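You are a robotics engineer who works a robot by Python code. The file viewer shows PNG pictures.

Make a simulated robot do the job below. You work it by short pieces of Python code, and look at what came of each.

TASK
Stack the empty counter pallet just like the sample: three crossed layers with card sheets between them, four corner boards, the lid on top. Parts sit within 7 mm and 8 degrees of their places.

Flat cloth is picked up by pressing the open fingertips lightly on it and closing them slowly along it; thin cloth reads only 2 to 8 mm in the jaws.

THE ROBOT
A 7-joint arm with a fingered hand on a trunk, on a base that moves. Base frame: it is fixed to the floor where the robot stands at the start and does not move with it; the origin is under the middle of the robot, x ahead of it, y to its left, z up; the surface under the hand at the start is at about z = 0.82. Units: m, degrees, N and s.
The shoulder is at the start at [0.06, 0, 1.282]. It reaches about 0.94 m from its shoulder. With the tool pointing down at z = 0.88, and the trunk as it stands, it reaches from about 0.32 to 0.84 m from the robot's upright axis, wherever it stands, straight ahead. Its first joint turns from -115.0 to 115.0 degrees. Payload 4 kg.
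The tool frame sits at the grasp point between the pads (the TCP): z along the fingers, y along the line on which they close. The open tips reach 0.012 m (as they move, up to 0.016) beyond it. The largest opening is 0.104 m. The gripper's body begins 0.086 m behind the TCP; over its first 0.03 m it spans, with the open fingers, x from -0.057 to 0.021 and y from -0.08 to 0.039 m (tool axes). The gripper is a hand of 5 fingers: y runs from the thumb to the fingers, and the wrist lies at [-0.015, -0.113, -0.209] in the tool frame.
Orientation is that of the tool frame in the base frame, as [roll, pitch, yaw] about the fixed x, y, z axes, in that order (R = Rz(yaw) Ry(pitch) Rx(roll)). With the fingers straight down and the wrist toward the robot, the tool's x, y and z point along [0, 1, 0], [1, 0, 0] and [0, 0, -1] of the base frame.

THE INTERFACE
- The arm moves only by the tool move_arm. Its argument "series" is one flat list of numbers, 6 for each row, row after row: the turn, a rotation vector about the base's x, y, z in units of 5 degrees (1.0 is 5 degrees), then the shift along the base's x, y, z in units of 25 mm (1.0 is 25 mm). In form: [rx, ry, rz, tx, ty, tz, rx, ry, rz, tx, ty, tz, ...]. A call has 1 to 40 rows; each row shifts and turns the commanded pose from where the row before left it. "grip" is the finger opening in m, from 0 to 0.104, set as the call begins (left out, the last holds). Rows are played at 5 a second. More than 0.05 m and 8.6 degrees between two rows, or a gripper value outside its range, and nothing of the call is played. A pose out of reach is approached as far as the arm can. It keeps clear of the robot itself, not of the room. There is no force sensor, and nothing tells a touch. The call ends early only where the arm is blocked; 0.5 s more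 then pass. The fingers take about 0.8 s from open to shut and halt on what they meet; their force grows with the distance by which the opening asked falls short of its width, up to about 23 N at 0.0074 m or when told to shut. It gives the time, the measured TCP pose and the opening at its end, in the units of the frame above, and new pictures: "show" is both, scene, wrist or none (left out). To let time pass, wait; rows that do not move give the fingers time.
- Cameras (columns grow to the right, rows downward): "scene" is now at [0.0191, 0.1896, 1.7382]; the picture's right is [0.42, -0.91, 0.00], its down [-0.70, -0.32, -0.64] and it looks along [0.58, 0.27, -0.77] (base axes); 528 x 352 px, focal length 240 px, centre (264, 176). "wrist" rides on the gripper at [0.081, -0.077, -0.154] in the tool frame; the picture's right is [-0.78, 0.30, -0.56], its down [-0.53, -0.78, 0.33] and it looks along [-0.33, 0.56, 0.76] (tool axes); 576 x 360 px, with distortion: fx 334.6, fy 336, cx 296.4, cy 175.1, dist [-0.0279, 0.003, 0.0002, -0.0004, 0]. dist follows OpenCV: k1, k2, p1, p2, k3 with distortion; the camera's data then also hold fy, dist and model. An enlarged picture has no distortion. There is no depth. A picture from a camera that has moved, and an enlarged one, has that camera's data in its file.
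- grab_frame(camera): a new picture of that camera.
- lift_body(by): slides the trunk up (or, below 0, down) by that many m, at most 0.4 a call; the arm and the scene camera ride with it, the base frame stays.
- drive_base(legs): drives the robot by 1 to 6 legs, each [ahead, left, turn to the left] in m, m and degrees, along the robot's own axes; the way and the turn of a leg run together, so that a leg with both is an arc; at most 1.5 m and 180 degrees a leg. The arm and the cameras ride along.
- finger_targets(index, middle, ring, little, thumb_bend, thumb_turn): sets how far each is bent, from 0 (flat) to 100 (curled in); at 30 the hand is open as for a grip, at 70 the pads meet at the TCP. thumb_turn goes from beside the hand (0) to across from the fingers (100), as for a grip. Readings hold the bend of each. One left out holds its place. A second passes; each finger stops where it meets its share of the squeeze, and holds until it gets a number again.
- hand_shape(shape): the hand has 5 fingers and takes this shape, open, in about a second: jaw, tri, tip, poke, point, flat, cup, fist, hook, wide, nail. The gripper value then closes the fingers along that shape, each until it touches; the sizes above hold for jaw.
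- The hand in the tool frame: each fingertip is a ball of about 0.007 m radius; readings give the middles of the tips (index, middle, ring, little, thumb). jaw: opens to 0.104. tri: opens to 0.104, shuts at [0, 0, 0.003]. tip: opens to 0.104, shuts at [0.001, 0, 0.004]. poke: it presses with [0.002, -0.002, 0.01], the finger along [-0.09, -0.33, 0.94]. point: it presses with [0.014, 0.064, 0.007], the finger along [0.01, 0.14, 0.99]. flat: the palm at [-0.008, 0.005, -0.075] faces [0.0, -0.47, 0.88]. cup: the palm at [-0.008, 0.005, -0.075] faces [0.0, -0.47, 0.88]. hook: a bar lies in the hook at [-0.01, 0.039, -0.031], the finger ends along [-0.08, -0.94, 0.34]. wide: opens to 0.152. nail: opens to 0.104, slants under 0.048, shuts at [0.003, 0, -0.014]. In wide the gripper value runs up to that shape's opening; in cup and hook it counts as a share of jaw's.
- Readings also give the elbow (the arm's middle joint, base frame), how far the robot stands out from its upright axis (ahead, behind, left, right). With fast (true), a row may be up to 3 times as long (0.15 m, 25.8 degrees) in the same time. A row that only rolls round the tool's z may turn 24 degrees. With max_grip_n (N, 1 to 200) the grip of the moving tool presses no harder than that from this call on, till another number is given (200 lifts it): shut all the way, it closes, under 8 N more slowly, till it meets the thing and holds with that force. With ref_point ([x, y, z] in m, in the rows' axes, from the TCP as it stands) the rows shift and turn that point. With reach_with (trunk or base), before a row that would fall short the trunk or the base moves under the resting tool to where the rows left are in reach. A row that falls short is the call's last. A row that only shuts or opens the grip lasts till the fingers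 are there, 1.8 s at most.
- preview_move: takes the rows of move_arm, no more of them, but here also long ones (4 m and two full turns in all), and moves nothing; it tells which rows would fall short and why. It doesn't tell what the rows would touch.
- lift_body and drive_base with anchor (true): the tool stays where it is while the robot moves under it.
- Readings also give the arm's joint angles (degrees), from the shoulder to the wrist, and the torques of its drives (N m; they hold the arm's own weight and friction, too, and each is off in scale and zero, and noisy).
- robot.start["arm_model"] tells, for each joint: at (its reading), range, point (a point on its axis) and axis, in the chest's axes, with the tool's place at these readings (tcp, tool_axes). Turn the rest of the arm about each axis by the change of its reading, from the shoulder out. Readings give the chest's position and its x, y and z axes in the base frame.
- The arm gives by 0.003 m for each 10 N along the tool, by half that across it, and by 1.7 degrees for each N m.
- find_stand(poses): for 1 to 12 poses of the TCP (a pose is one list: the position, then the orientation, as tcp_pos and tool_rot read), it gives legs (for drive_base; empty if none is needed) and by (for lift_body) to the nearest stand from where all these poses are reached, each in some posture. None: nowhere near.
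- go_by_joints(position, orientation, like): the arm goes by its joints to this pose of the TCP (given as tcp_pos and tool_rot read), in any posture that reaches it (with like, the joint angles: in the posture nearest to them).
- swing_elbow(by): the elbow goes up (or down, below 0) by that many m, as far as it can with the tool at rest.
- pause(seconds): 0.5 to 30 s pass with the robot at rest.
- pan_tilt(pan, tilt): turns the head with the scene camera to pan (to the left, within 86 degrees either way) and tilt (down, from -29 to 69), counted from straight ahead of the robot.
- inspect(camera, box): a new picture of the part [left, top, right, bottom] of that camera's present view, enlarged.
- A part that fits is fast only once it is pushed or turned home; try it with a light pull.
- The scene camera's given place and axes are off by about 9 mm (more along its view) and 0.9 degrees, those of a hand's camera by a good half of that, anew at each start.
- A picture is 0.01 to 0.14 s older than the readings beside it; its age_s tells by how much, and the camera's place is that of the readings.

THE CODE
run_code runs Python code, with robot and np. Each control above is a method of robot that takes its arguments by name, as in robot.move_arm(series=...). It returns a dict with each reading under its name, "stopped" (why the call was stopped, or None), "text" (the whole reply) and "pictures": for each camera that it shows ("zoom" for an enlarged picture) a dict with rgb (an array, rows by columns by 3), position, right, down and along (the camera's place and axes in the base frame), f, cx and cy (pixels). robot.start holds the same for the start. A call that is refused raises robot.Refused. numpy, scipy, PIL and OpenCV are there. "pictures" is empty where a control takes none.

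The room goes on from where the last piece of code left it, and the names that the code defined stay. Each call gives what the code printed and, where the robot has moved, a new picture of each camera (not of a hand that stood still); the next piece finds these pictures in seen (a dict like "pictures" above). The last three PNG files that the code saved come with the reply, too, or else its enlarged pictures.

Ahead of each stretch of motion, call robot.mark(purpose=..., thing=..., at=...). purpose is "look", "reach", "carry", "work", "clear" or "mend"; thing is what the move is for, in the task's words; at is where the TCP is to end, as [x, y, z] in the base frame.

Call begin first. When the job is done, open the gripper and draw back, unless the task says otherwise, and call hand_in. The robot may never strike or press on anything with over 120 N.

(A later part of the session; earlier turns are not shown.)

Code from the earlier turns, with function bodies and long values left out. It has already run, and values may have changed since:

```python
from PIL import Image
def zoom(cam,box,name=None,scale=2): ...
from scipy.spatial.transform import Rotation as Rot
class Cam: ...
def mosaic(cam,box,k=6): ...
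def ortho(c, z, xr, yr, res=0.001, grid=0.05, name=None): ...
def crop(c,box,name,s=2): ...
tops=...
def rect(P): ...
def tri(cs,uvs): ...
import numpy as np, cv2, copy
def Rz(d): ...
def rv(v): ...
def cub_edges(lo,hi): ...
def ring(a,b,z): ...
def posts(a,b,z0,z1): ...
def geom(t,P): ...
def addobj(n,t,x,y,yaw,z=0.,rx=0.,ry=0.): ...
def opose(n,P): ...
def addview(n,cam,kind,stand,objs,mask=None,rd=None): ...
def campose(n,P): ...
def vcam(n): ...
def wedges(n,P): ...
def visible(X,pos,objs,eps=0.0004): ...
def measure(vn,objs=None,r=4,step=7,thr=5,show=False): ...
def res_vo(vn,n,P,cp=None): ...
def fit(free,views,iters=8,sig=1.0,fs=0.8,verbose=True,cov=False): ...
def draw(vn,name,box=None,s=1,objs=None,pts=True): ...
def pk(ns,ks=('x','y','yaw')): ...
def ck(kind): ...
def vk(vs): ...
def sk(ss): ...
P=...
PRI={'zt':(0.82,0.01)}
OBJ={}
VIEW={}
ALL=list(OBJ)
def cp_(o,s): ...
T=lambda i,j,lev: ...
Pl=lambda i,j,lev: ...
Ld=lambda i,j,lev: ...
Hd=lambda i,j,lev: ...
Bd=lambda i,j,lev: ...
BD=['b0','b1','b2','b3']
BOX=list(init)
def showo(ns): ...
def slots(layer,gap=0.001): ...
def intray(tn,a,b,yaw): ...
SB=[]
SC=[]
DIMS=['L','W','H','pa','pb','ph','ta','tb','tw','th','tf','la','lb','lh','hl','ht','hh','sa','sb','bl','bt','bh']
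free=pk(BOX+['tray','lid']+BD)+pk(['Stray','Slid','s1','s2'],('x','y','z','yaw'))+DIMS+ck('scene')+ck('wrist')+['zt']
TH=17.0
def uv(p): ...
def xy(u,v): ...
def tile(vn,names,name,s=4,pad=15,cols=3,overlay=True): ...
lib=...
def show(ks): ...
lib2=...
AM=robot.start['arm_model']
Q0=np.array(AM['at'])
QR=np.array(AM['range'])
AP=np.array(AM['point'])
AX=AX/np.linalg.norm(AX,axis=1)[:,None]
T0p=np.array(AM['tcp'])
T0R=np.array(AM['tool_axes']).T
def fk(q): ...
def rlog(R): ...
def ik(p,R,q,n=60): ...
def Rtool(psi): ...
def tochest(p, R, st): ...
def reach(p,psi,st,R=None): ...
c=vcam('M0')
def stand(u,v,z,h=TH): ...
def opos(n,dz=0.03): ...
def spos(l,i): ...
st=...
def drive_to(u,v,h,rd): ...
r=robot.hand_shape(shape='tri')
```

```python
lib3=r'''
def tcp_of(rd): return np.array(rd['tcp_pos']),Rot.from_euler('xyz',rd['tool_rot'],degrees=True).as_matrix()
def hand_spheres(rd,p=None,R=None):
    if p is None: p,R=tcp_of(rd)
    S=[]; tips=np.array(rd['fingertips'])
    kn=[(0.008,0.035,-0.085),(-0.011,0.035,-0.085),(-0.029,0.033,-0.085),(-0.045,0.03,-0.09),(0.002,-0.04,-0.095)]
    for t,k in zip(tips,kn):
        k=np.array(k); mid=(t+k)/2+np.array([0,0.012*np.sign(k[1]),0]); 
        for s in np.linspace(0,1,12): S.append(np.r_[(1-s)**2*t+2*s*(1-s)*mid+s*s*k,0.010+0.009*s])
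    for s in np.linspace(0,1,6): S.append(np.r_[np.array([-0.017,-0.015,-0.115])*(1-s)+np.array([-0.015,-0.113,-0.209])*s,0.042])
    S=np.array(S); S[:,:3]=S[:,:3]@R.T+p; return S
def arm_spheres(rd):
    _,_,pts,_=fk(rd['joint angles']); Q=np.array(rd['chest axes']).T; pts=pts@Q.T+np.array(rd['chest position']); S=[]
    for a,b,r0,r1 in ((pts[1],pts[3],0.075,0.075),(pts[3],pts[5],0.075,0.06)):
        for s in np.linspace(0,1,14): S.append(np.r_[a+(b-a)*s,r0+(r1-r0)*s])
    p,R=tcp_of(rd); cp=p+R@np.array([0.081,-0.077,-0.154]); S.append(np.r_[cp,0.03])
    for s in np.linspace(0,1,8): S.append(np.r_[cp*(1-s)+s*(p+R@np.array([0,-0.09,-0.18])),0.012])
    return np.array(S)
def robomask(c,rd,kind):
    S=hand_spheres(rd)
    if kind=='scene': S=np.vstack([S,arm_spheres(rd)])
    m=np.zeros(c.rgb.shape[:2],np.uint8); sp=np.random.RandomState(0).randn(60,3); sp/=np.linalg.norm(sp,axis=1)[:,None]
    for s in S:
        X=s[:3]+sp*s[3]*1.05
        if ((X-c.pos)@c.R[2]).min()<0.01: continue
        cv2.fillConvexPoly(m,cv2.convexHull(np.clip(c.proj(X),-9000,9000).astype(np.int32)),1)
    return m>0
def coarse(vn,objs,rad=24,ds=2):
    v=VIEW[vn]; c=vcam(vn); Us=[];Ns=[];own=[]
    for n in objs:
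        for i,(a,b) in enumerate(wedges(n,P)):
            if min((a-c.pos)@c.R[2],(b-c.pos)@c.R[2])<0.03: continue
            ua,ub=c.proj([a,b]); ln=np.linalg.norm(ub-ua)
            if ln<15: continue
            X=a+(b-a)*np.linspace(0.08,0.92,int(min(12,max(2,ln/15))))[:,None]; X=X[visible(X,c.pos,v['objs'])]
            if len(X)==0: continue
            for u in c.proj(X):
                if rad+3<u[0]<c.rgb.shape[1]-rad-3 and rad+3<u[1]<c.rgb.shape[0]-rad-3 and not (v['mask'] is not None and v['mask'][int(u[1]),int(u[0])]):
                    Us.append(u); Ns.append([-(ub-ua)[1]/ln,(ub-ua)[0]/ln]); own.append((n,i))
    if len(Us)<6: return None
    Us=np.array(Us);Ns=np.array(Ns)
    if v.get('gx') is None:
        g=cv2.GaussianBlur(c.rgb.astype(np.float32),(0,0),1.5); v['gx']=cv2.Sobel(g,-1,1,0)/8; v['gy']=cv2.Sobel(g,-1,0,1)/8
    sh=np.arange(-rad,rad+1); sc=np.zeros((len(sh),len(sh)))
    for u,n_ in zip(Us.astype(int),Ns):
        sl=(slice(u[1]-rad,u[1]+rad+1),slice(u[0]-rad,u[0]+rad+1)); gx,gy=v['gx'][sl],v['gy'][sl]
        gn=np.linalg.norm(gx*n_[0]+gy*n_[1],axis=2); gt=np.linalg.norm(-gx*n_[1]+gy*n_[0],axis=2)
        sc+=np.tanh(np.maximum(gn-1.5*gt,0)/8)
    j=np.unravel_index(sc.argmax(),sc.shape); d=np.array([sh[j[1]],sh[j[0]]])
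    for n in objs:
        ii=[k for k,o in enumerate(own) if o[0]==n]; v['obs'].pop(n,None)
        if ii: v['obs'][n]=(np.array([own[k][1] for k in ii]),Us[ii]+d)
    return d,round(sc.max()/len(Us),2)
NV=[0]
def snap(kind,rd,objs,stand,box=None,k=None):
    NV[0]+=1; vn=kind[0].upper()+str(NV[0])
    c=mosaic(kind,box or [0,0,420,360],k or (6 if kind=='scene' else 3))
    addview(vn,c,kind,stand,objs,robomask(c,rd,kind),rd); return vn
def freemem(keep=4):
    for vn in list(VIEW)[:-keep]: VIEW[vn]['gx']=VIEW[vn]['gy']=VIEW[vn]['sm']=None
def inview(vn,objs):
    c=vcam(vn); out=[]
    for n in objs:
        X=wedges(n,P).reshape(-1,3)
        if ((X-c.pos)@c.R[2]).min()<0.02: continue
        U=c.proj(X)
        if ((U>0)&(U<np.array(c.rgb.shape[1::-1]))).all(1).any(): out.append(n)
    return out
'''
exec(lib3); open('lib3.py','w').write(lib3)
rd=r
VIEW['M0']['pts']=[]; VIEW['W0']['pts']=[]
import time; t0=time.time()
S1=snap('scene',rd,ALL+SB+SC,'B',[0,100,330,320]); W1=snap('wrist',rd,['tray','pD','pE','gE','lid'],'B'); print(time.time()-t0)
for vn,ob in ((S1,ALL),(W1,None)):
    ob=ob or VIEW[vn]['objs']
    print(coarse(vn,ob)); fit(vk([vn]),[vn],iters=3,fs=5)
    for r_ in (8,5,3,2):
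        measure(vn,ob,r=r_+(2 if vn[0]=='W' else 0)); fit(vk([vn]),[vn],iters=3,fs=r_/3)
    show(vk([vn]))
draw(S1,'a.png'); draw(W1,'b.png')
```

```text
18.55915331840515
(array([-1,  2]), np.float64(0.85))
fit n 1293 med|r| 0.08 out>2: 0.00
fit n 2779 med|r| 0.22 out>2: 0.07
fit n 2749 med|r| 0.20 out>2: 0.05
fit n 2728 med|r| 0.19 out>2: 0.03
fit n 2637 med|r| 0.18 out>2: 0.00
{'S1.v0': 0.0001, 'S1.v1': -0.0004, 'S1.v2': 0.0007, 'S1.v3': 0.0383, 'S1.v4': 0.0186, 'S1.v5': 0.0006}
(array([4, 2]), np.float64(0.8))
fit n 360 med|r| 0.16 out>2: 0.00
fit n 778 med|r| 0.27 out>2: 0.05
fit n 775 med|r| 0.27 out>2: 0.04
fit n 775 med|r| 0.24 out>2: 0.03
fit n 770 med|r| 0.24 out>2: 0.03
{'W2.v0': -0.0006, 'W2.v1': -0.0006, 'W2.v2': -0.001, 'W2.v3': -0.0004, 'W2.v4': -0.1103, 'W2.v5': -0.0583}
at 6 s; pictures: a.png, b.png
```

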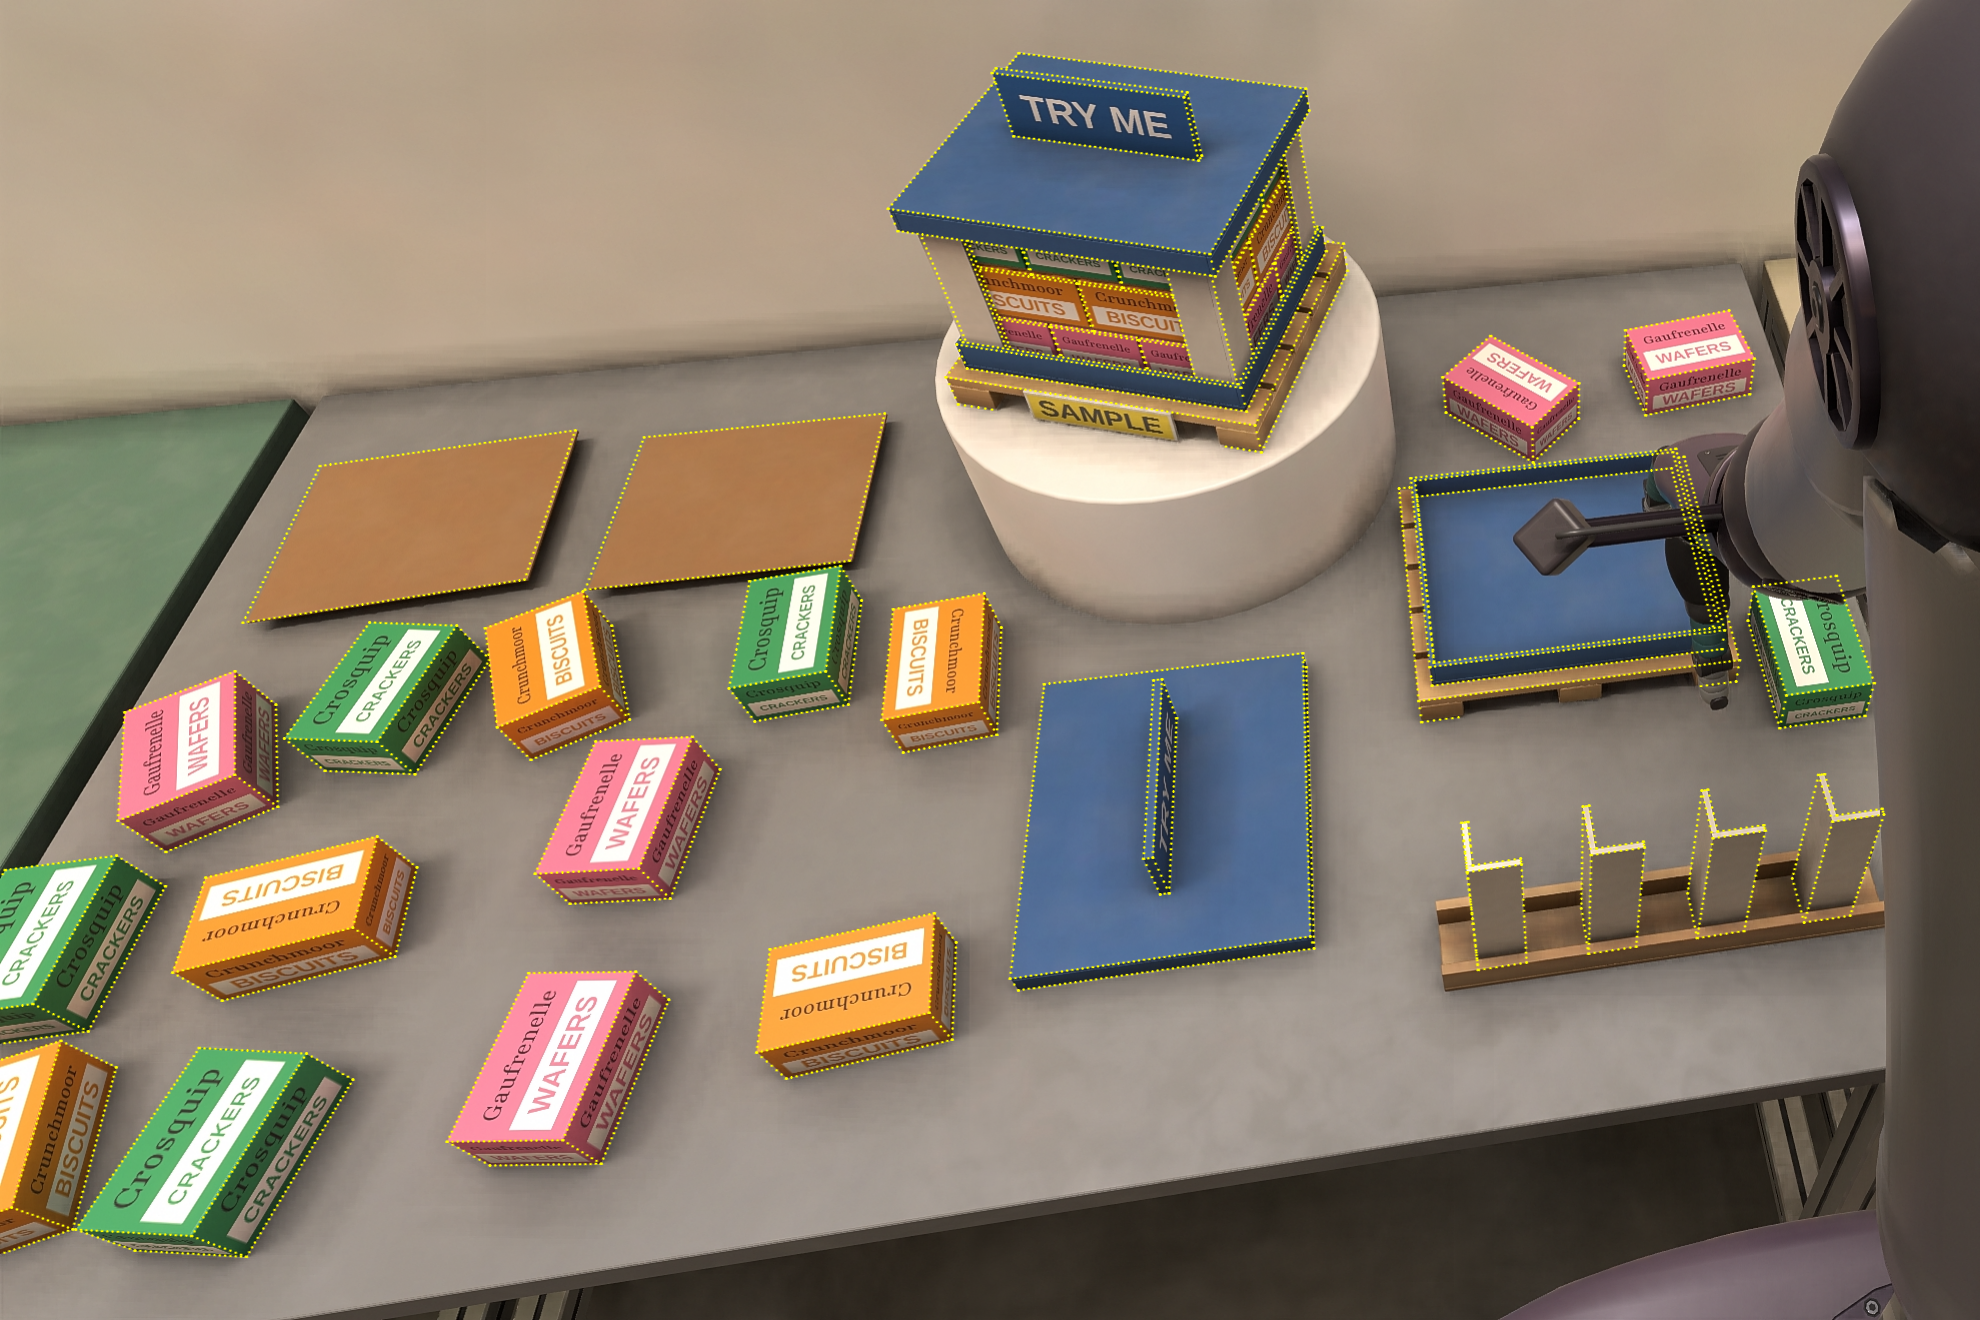

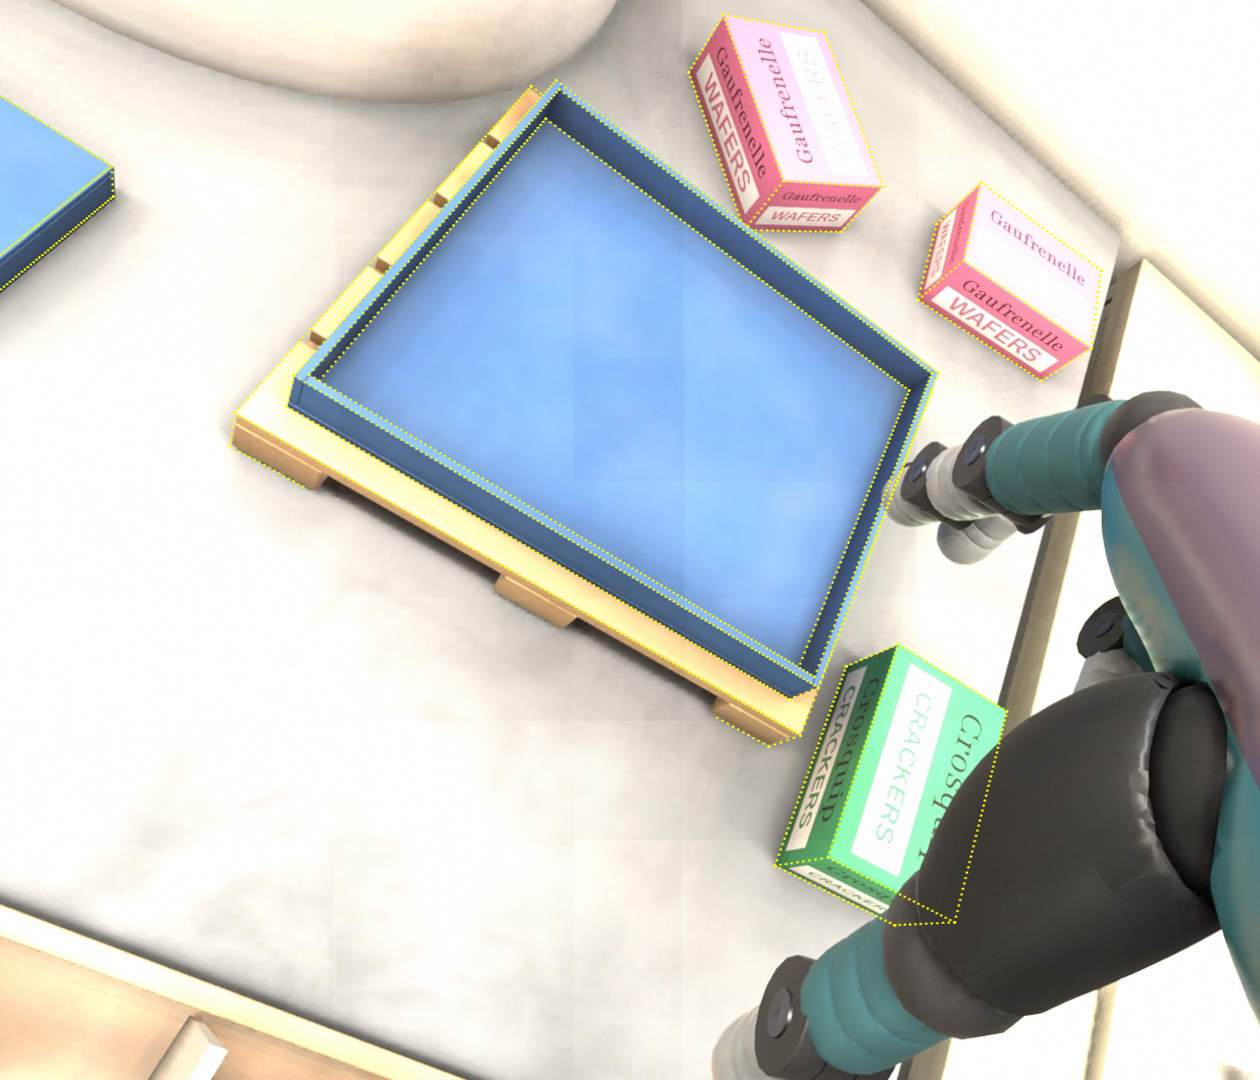

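```python
for s_ in 'AB':
    for i in range(3): PRI['%s.s%d'%(s_,i)]=(0,0.0005 if i<2 else 0.05)
for n in ('s1','s2'): PRI[n+'.z']=(0.018,0.02)
PRI['zt']=(0.815,0.02)
GV=['M0','W0',S1,W1]
def gfree(): return pk(BOX+['tray','lid']+BD)+pk(['Stray','Slid','s1','s2'],('x','y','z','yaw'))+DIMS+ck('scene')+ck('wrist')+['zt']+vk(GV)
for it in range(3):
    for vn in GV: measure(vn,[o for o in VIEW[vn]['objs'] if o in ALL],r=2 if VIEW[vn]['kind']=='scene' else 4)
    cv=fit(gfree(),GV,iters=2,cov=True)
show(DIMS+['zt']+ck('scene')+ck('wrist')); print({k:round(float(cv[k]),4) for k in ['zt','L','tray.x','tray.y','tray.yaw','s1.z']+ck('wrist')}); showo(['tray','pE','pD','s1','s2','Stray','Slid'])
for vn in GV: show(vk([vn]))
def drawtips(vn,name,box,s=2):
    v=VIEW[vn]; c=copy.copy(v['cam']); d=np.array([P['wrist.c%d'%i] for i in range(6)]); c.pos=c.pos+d[:3]@c.R; c.R=rv(d[3:]).T@c.R
    p,R=tcp_of(v['rd']); im=cv2.resize(c.rgb[box[1]:box[3],box[0]:box[2]],None,fx=s,fy=s,interpolation=cv2.INTER_CUBIC)
    for t in v['rd']['fingertips']:
        X=p+R@t; u=(c.proj(X)[0]-box[:2])*s; rr=0.007*c.f/((X-c.pos)@c.R[2])*s
        cv2.circle(im,(int(u[0]),int(u[1])),int(rr),(255,0,0),1)
    Image.fromarray(im).save(name)
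drawtips(W1,'a.png',(650,350,1260,1080),1.7)
```

```text
fit n 7190 med|r| 0.13 out>2: 0.00
fit n 7258 med|r| 0.13 out>2: 0.00
fit n 7259 med|r| 0.13 out>2: 0.00
{'L': 0.0868, 'W': 0.0578, 'H': 0.0391, 'pa': 0.1818, 'pb': 0.2106, 'ph': 0.0256, 'ta': 0.1615, 'tb': 0.1917, 'tw': 0.0028, 'th': 0.0214, 'tf': 0.0039, 'la': 0.1674, 'lb': 0.1974, 'lh': 0.0164, 'hl': 0.1201, 'ht': 0.0053, 'hh': 0.0449, 'sa': 0.1448, 'sb': 0.1746, 'bl': 0.0279, 'bt': 0.0033, 'bh': 0.1231, 'zt': 0.8086, 'scene.c0': 0.0007, 'scene.c1': 0.0054, 'scene.c2': 0.0031, 'scene.c3': 0.1196, 'scene.c4': -0.1835, 'scene.c5': -0.7946, 'wrist.c0': -0.0001, 'wrist.c1': -0.0035, 'wrist.c2': -0.0008, 'wrist.c3': -0.3603, 'wrist.c4': 0.2407, 'wrist.c5': 0.4598}
{'zt': 0.0037, 'L': 0.0003, 'tray.x': 0.0025, 'tray.y': 0.0022, 'tray.yaw': 0.1785, 's1.z': 0.0014, 'wrist.c0': 0.002, 'wrist.c1': 0.0018, 'wrist.c2': 0.0031, 'wrist.c3': 0.1285, 'wrist.c4': 0.1083, 'wrist.c5': 0.1525}
tray [0.7127, 0.1346, 0.0, 16.8341, 0.0, 0.0]
pE [0.937, 0.0667, 0.0, 113.8951, 0.0, 0.0]
pD [0.8774, 0.198, 0.0, 61.1062, 0.0, 0.0]
s1 [0.6483, 0.9501, 0.0109, 20.3258, 0.0, 0.0]
s2 [0.7031, 0.7341, 0.0107, 16.5913, 0.0, 0.0]
Stray [0.7958, 0.4266, 0.1306, -3.3605, 0.0, 0.0]
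Slid [0.7955, 0.4264, 0.2718, -3.3898, 0.0, 0.0]
{'M0.v0': -0.0, 'M0.v1': 0.0001, 'M0.v2': -0.0002, 'M0.v3': 0.0032, 'M0.v4': -0.0212, 'M0.v5': -0.0076}
{'W0.v0': 0.0002, 'W0.v1': 0.0, 'W0.v2': 0.0002, 'W0.v3': -0.0095, 'W0.v4': 0.047, 'W0.v5': 0.0646}
{'S1.v0': 0.0, 'S1.v1': 0.0, 'S1.v2': 0.0003, 'S1.v3': 0.0015, 'S1.v4': 0.0139, 'S1.v5': -0.0242}
{'W2.v0': -0.0002, 'W2.v1': -0.0002, 'W2.v2': -0.0002, 'W2.v3': -0.0382, 'W2.v4': -0.0152, 'W2.v5': -0.0038}
at 6 s; pictures: a.png
```

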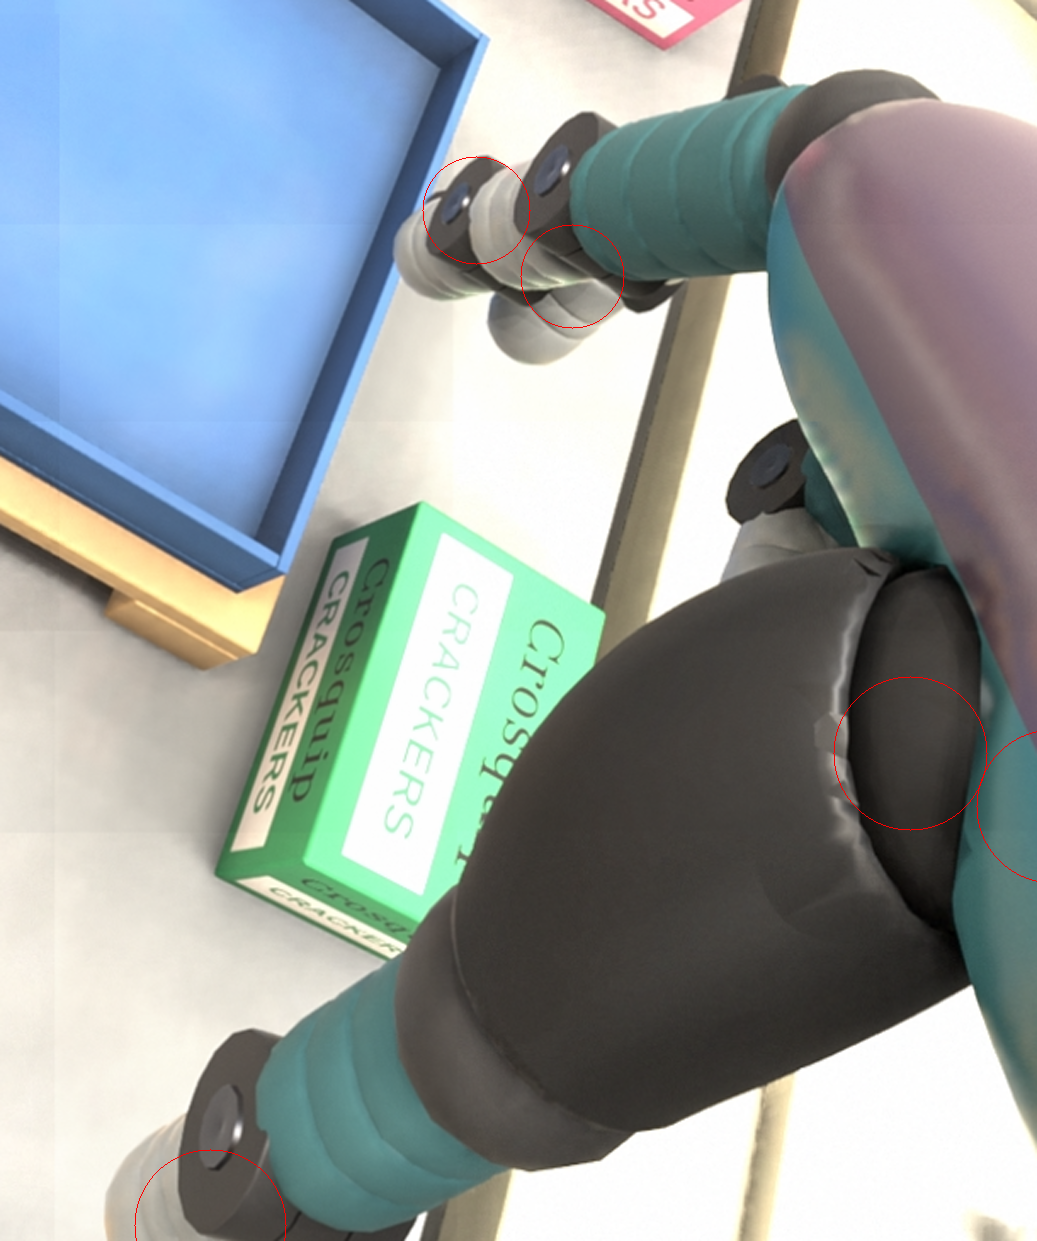

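```python
lib4=r'''
def path(p0,R0,wps,blend=0.04,rot=None,vmax=0.042,wmax=7.5,slow0=0.0,slow1=0.0,vslow=0.012,dpsi=None):
    """wps: list of positions; the last entry is (pos,R). rot: index range (i0,i1) of the corner points between which the hand turns"""
    pe,Re=wps[-1]; pts=[np.array(p0,float)]+[np.array(w,float) for w in wps[:-1]]+[np.array(pe,float)]
    D=[pts[0]]; marks=[0]
    def line(a,b):
        for s in np.linspace(0,1,max(3,int(np.linalg.norm(b-a)/0.002)))[1:]: D.append(a+(b-a)*s)
    for i in range(1,len(pts)-1):
        a,b,c=pts[i-1],pts[i],pts[i+1]; la,lc=np.linalg.norm(b-a),np.linalg.norm(c-b); bl=blend[i-1] if hasattr(blend,'__len__') else blend
        ra=min(bl,la*0.5); rc=min(2*bl,lc*0.5); s_=b+(a-b)/max(la,1e-9)*ra; e_=b+(c-b)/max(lc,1e-9)*rc
        line(D[-1],s_); n0=len(D)
        for s in np.linspace(0,1,24)[1:]: D.append((1-s)**2*s_+2*s*(1-s)*b+s*s*e_)
        marks.append(n0+11)
    line(D[-1],pts[-1]); marks.append(len(D)-1); D=np.array(D)
    S=np.r_[0,np.cumsum(np.linalg.norm(np.diff(D,axis=0),axis=1)+1e-9)]
    i0,i1=rot or (0,len(pts)-1); f=np.clip((S-S[marks[i0]])/max(S[marks[i1]]-S[marks[i0]],1e-12),0,1); f=0.5*f+0.5*f*f*(3-2*f)
    if dpsi is None: w=rlog(Re@R0.T); Rf=lambda s:Rot.from_rotvec(w*s).as_matrix()@R0; ang=np.degrees(np.linalg.norm(w))
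    else:
        w=rlog(Rz(-dpsi)@Re@R0.T); Rf=lambda s:Rz(dpsi*s)@Rot.from_rotvec(w*s).as_matrix()@R0; ang=abs(dpsi)+np.degrees(np.linalg.norm(w))
    Sm=(S[1:]+S[:-1])/2; acc=0.014
    v=np.minimum(vmax,np.minimum(np.sqrt(vslow**2+2*acc*np.maximum(Sm-slow0,0)),np.sqrt(vslow**2+2*0.7*acc*np.maximum(S[-1]-Sm-slow1,0))))
    v=np.minimum(v,np.sqrt(0.003**2+2*0.006*np.minimum(Sm,S[-1]-Sm)+np.maximum(np.minimum(Sm,S[-1]-Sm)-0.012,0)*0.1))
    dt=np.maximum(np.diff(S)/v,np.diff(f)*ang/wmax); T=np.r_[0,np.cumsum(dt)]; n=max(1,int(np.ceil(T[-1])))
    ts=np.linspace(0,T[-1],n+1); Ps=np.array([np.interp(ts,T,D[:,k]) for k in range(3)]).T; Rs=[Rf(s) for s in np.interp(ts,T,f)]
    return Ps,Rs
def rows_of(Ps,Rs):
    return [list(np.degrees(rlog(Rs[i+1]@Rs[i].T))/5)+list((Ps[i+1]-Ps[i])/0.025) for i in range(len(Ps)-1)]
def dist_obj(X,n):
    _,C=geom(OBJ[n],P); R,t=opose(n,P); q=(X-t)@R; d=np.full(len(X),9.)
    for lo,hi in C:
        e=np.maximum(np.array(lo)-q,q-np.array(hi)); d=np.minimum(d,np.linalg.norm(np.maximum(e,0),axis=1)+np.minimum(e.max(1),0))
    return d
def clearance(Ps,Rs,rd,skip=(),held=None):
    worst={}; q=np.array(rd['joint angles'],float); Q=np.array(rd['chest axes']).T; c0=np.array(rd['chest position'])
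    for i,(p,R) in enumerate(zip(Ps,Rs)):
        S=hand_spheres(rd,p,R); S[:60,3]-=0.002; cp=p+R@np.array([0.081,-0.077,-0.154]); S=np.vstack([S,np.r_[cp,0.03]])
        q,e=ik(Q.T@(p-c0),Q.T@R,q,20); pts=fk(q)[2]@Q.T+c0
        S=np.vstack([S]+[np.r_[pts[3]+(pts[5]-pts[3])*s,0.062] for s in np.linspace(0,1,8)])
        if held is not None:
            X=np.vstack([a+(b-a)*np.linspace(0,1,7)[:,None] for a,b in geom(held[0],P)[0]])@held[1].T+held[2]; S=np.vstack([S,np.c_[X@R.T+p,np.zeros(len(X))]])
        X=S[:,:3]; ds={n:(dist_obj(X,n)-S[:,3]).min() for n in CUR if n not in skip}
        rr=np.linalg.norm(X[:,:2]-[P['Stray.x'],P['Stray.y']],axis=1)-0.152; zz=X[:,2]-P['zt']-P['Stray.z']
        ds['ped']=(np.hypot(np.maximum(rr,0),np.maximum(zz,0))+np.minimum(np.maximum(rr,zz),0)-S[:,3]).min()
        U=X@Rz(-TH).T; ds['wall']=(1.045-U[:,0]-S[:,3]).min(); ds['chart']=(np.hypot(np.maximum(U[:,1]+0.44,0),np.maximum(0.85-U[:,0],0))-S[:,3]).min()
        if e>0.002: ds['IK']=-e
        for k,d in ds.items():
            if d<worst.get(k,(9,))[0]: worst[k]=(round(float(d),3),i)
    return sorted(worst.items(),key=lambda kv:kv[1][0])[:4]
RD=[None]
def play(Ps,Rs,grip=None,force=None,pre=0,post=0,pv=True):
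    rows=[[0.]*6]*pre+rows_of(Ps,Rs)+[[0.]*6]*post
    if pv and len(Ps)>1:
        t=robot.preview_move(series=[float(x) for r_ in rows[:40] for x in r_])['text']
        if 'short' in t and not t.lower().startswith('all'): print('PREVIEW',t)
    for i in range(0,len(rows),40):
        kw=dict(series=[float(x) for r_ in rows[i:i+40] for x in r_])
        if grip is not None and i==0: kw['grip']=float(grip)
        if force is not None and i==0: kw['max_grip_n']=force
        r=robot.move_arm(**kw); RD[0]=r
        if r['stopped']: print('STOPPED',r['stopped']); break
    p,R=tcp_of(r); print('t',r['t'],'rows',len(rows),'err mm',np.round((p-Ps[-1])*1000,1),'deg',np.round(np.degrees(rlog(R@Rs[-1].T)),2),'open',r['gripper_width'],'q',r['joint angles'])
    return r
def psi_of(R): return np.degrees(np.arctan2(R[1,1],R[0,1]))
def top(n): return P['zt']+P[n+'.z']+P['H']
'''
exec(lib4); open('lib4.py','w').write(lib4)
CUR=ALL+SB+SC; RD[0]=rd
p0,R0=tcp_of(rd)
tg=np.array([P['pE.x'],P['pE.y'],top('pE')+0.05]); Rt=Rtool(P['pE.yaw']-90)
Ps,Rs=path(p0,R0,[tg+[0,0,0.05],(tg,Rt)],blend=0.03)
print(len(Ps),clearance(Ps,Rs,rd))
print(robot.preview_move(series=[float(x) for r_ in rows_of(Ps,Rs) for x in r_])['text'])
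print(np.round(np.linalg.norm(np.diff(Ps,axis=0),axis=1),3))
```

```text
15 [('pE', (0.047, 14)), ('wall', (0.06, 13)), ('b2', (0.065, 0)), ('tray', (0.072, 14))]
every row is in reach
fingertips at the last pose, as now bent (base frame): [[0.985, 0.098, 0.895], [0.992, 0.083, 0.894], [0.938, 0.042, 0.946], [0.942, 0.03, 0.953], [0.881, 0.044, 0.895]]
[0.006 0.013 0.031 0.039 0.039 0.039 0.039 0.039 0.039 0.039 0.033 0.025 0.013 0.006]
at 6 s; pictures: scene, wrist
```

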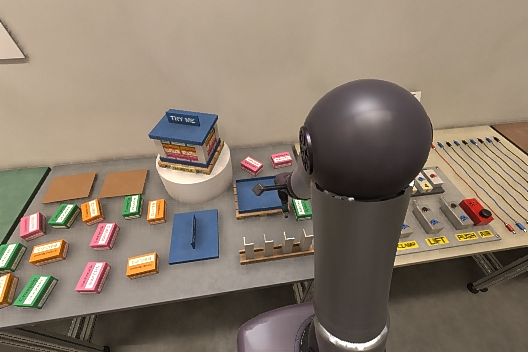

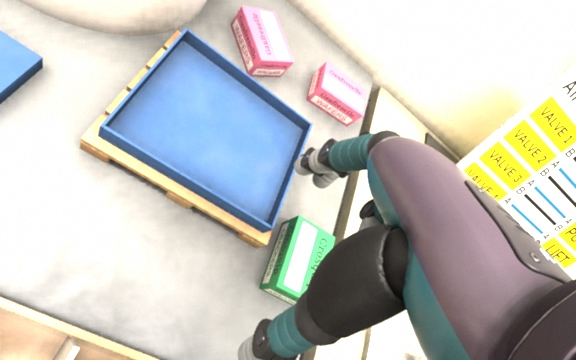

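```python
lib4=lib4.replace("if 'short' in t and not t.lower().startswith('all'): print('PREVIEW',t)","if not t.startswith('every row is in reach'): print('PREVIEW',t); raise RuntimeError('not in reach')"); _rd=RD[0]; exec(lib4); RD[0]=_rd
robot.mark(purpose='reach',thing='wafers box',at=[P['pE.x'],P['pE.y'],top('pE')-0.002])
rd=play(Ps,Rs,grip=0.082)
print(rd['text'])
def localize(vn,ob=None,rad=24,verbose=False):
    ob=ob or VIEW[vn]['objs']; w=VIEW[vn]['kind']=='wrist'
    cs=coarse(vn,ob,rad); fit(vk([vn]),[vn],iters=2,fs=5,verbose=False)
    for r_ in ((8,5,4,4) if w else (4,3,2,2)):
        measure(vn,ob,r=r_); fit(vk([vn]),[vn],iters=2,fs=max(0.8,r_/4),verbose=False)
    print(vn,'coarse',cs,'corr',np.round([P[k]*(1000 if i<3 else 1) for i,k in enumerate(vk([vn]))],2))
W2=snap('wrist',rd,['tray','pD','pE'],'B'); localize(W2)
S2=snap('scene',rd,ALL+SB+SC,'B',[140,100,400,290]); localize(S2,inview(S2,ALL))
draw(W2,'a.png'); draw(S2,'b.png',(500,100,1300,700),1.5)
```

```text
t 10.0 rows 14 err mm [-2.9  2.  -0.6] deg [0.05 0.13 0.1 ] open 0.0826 q [-1.0, 79.3, -33.3, 38.5, -117.6, -37.9, 135.7]
t: 10.0
tcp_pos: [0.9341, 0.0687, 0.897]
tool_rot: [-179.9, -0.1, 114.0]
gripper_width: 0.0826
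shape: tri
bend: [38.0, 38.0, 95.0, 96.0, 39.0, 98.0]
fingertips: [[0.0095, 0.0479, 0.0041], [-0.0095, 0.0477, 0.0045], [-0.0247, -0.0073, -0.0554], [-0.0356, -0.0086, -0.0625], [-0.0005, -0.0491, 0.0028]]
joint angles: [-1.0, 79.3, -33.3, 38.5, -117.6, -37.9, 135.7]
joint torques: [0.6, -35.04, -4.1, -6.0, 0.48, 0.65, -0.25]
elbow: [0.5126, 0.0251, 1.2364]
joints allow a turn about the tool's z of: [20.0, -30.0]
trunk travel left (down, up): [-0.752, 0.238]
robot x, y, heading: [0.1221, -0.1007, 17.2]
stands out: [0.897, 0.276, 0.276, 0.276]
chest position: [0.1298, -0.097, 1.1715]
chest axes: [[0.9555, 0.2951, -0.0025], [-0.2951, 0.9555, -0.0004], [0.0022, 0.0011, 1.0]]
head pan, tilt: [-9.9, 47.9]
W3 coarse (array([ -7, -11]), np.float64(0.36)) corr [ 0.74  1.18 -0.34 -0.14  0.09 -0.09]
S4 coarse (array([-1,  0]), np.float64(0.83)) corr [ 0.13 -0.04  0.26 -0.    0.01 -0.02]
at 10 s; pictures: scene, wrist, a.png, b.png
```

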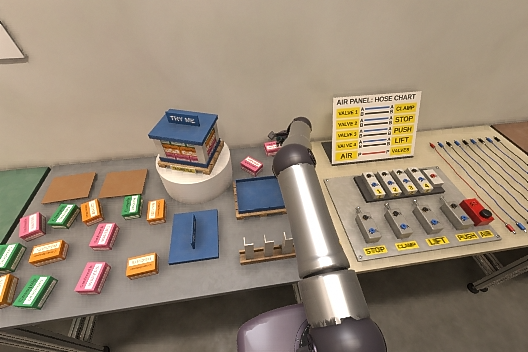

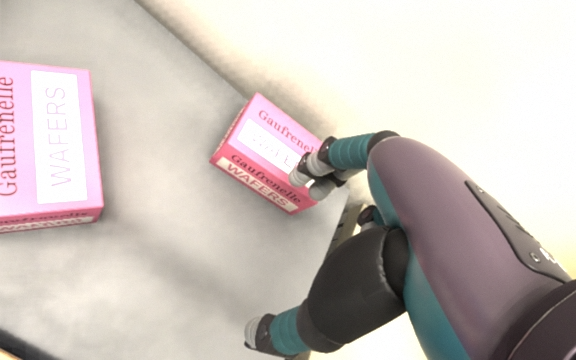

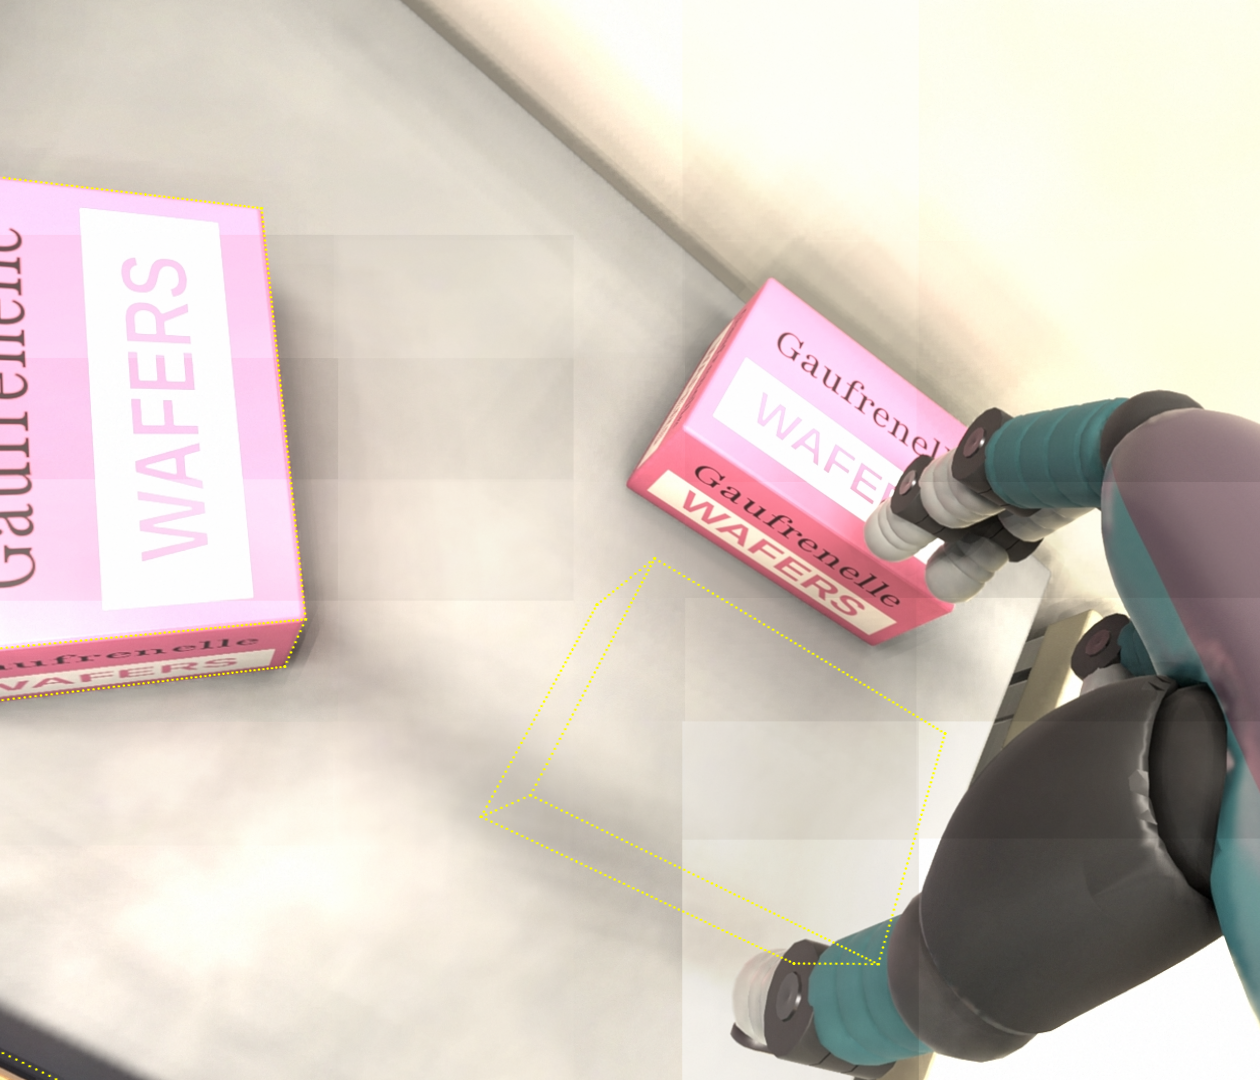

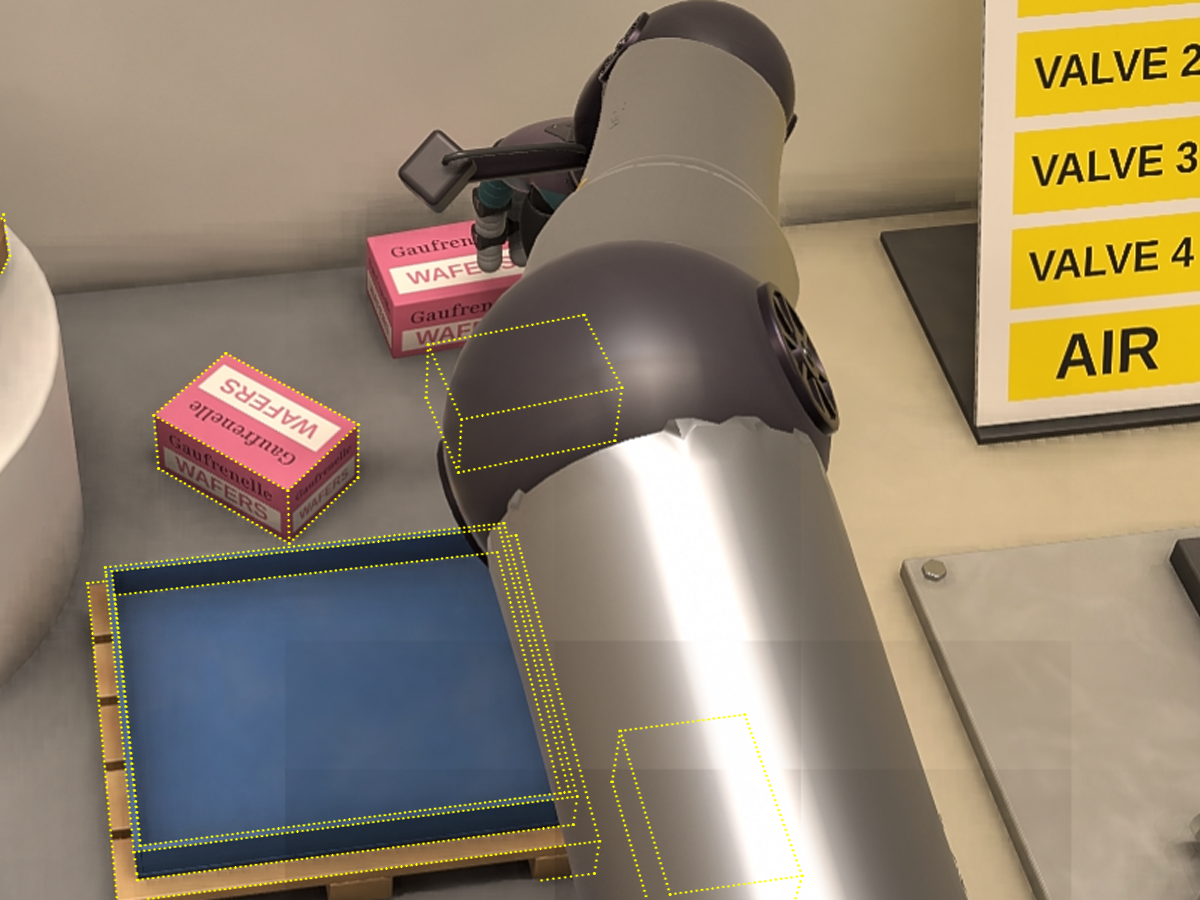

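```python
c=vcam(W2)
q=c.onz([(771,278),(682,430),(953,606)],P['zt']+P['H']); print(q, np.linalg.norm(q[0]-q[1]),np.linalg.norm(q[1]-q[2]))
cc=(q[0]+q[2])/2; d=q[1]-q[2]
addobj('pE2','box',cc[0],cc[1],np.degrees(np.arctan2(d[1],d[0])))
def replace(lst,a,b): return [b if x==a else x for x in lst]
for vn in (W2,S2): VIEW[vn]['objs']=replace(VIEW[vn]['objs'],'pE','pE2'); VIEW[vn]['obs'].pop('pE',None)
CUR=replace(CUR,'pE','pE2')
for r_ in (8,6,4,3):
    measure(W2,['pE2'],r=r_); measure(S2,['pE2'],r=max(2,r_//2)); fit(pk(['pE2']),[W2,S2],iters=3,fs=r_/3)
showo(['pE','pE2']); print(uv(np.array([P['pE2.x'],P['pE2.y']])))
S3=snap('scene',rd,CUR,'B',[0,100,330,320]); localize(S3,[o for o in CUR if o not in SB+SC])
draw(S3,'a.png'); draw(W2,'b.png')
```

```text
[[1.0264 0.1619 0.8476]
 [0.9729 0.1394 0.8476]
 [1.0087 0.0606 0.8476]] 0.05803861731291372 0.0865383797896361
fit n 162 med|r| 0.76 out>2: 0.19
fit n 162 med|r| 0.56 out>2: 0.06
fit n 159 med|r| 0.59 out>2: 0.04
fit n 155 med|r| 0.59 out>2: 0.01
pE [0.937, 0.0667, 0.0, 113.8951, 0.0, 0.0]
pE2 [1.0166, 0.1108, 0.0, 112.7174, 0.0, 0.0]
[ 1.0046 -0.1912]
S5 coarse (array([-1,  0]), np.float64(0.86)) corr [ 0.1  -0.01  0.27 -0.    0.02 -0.02]
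at 10 s; pictures: a.png, b.png
```

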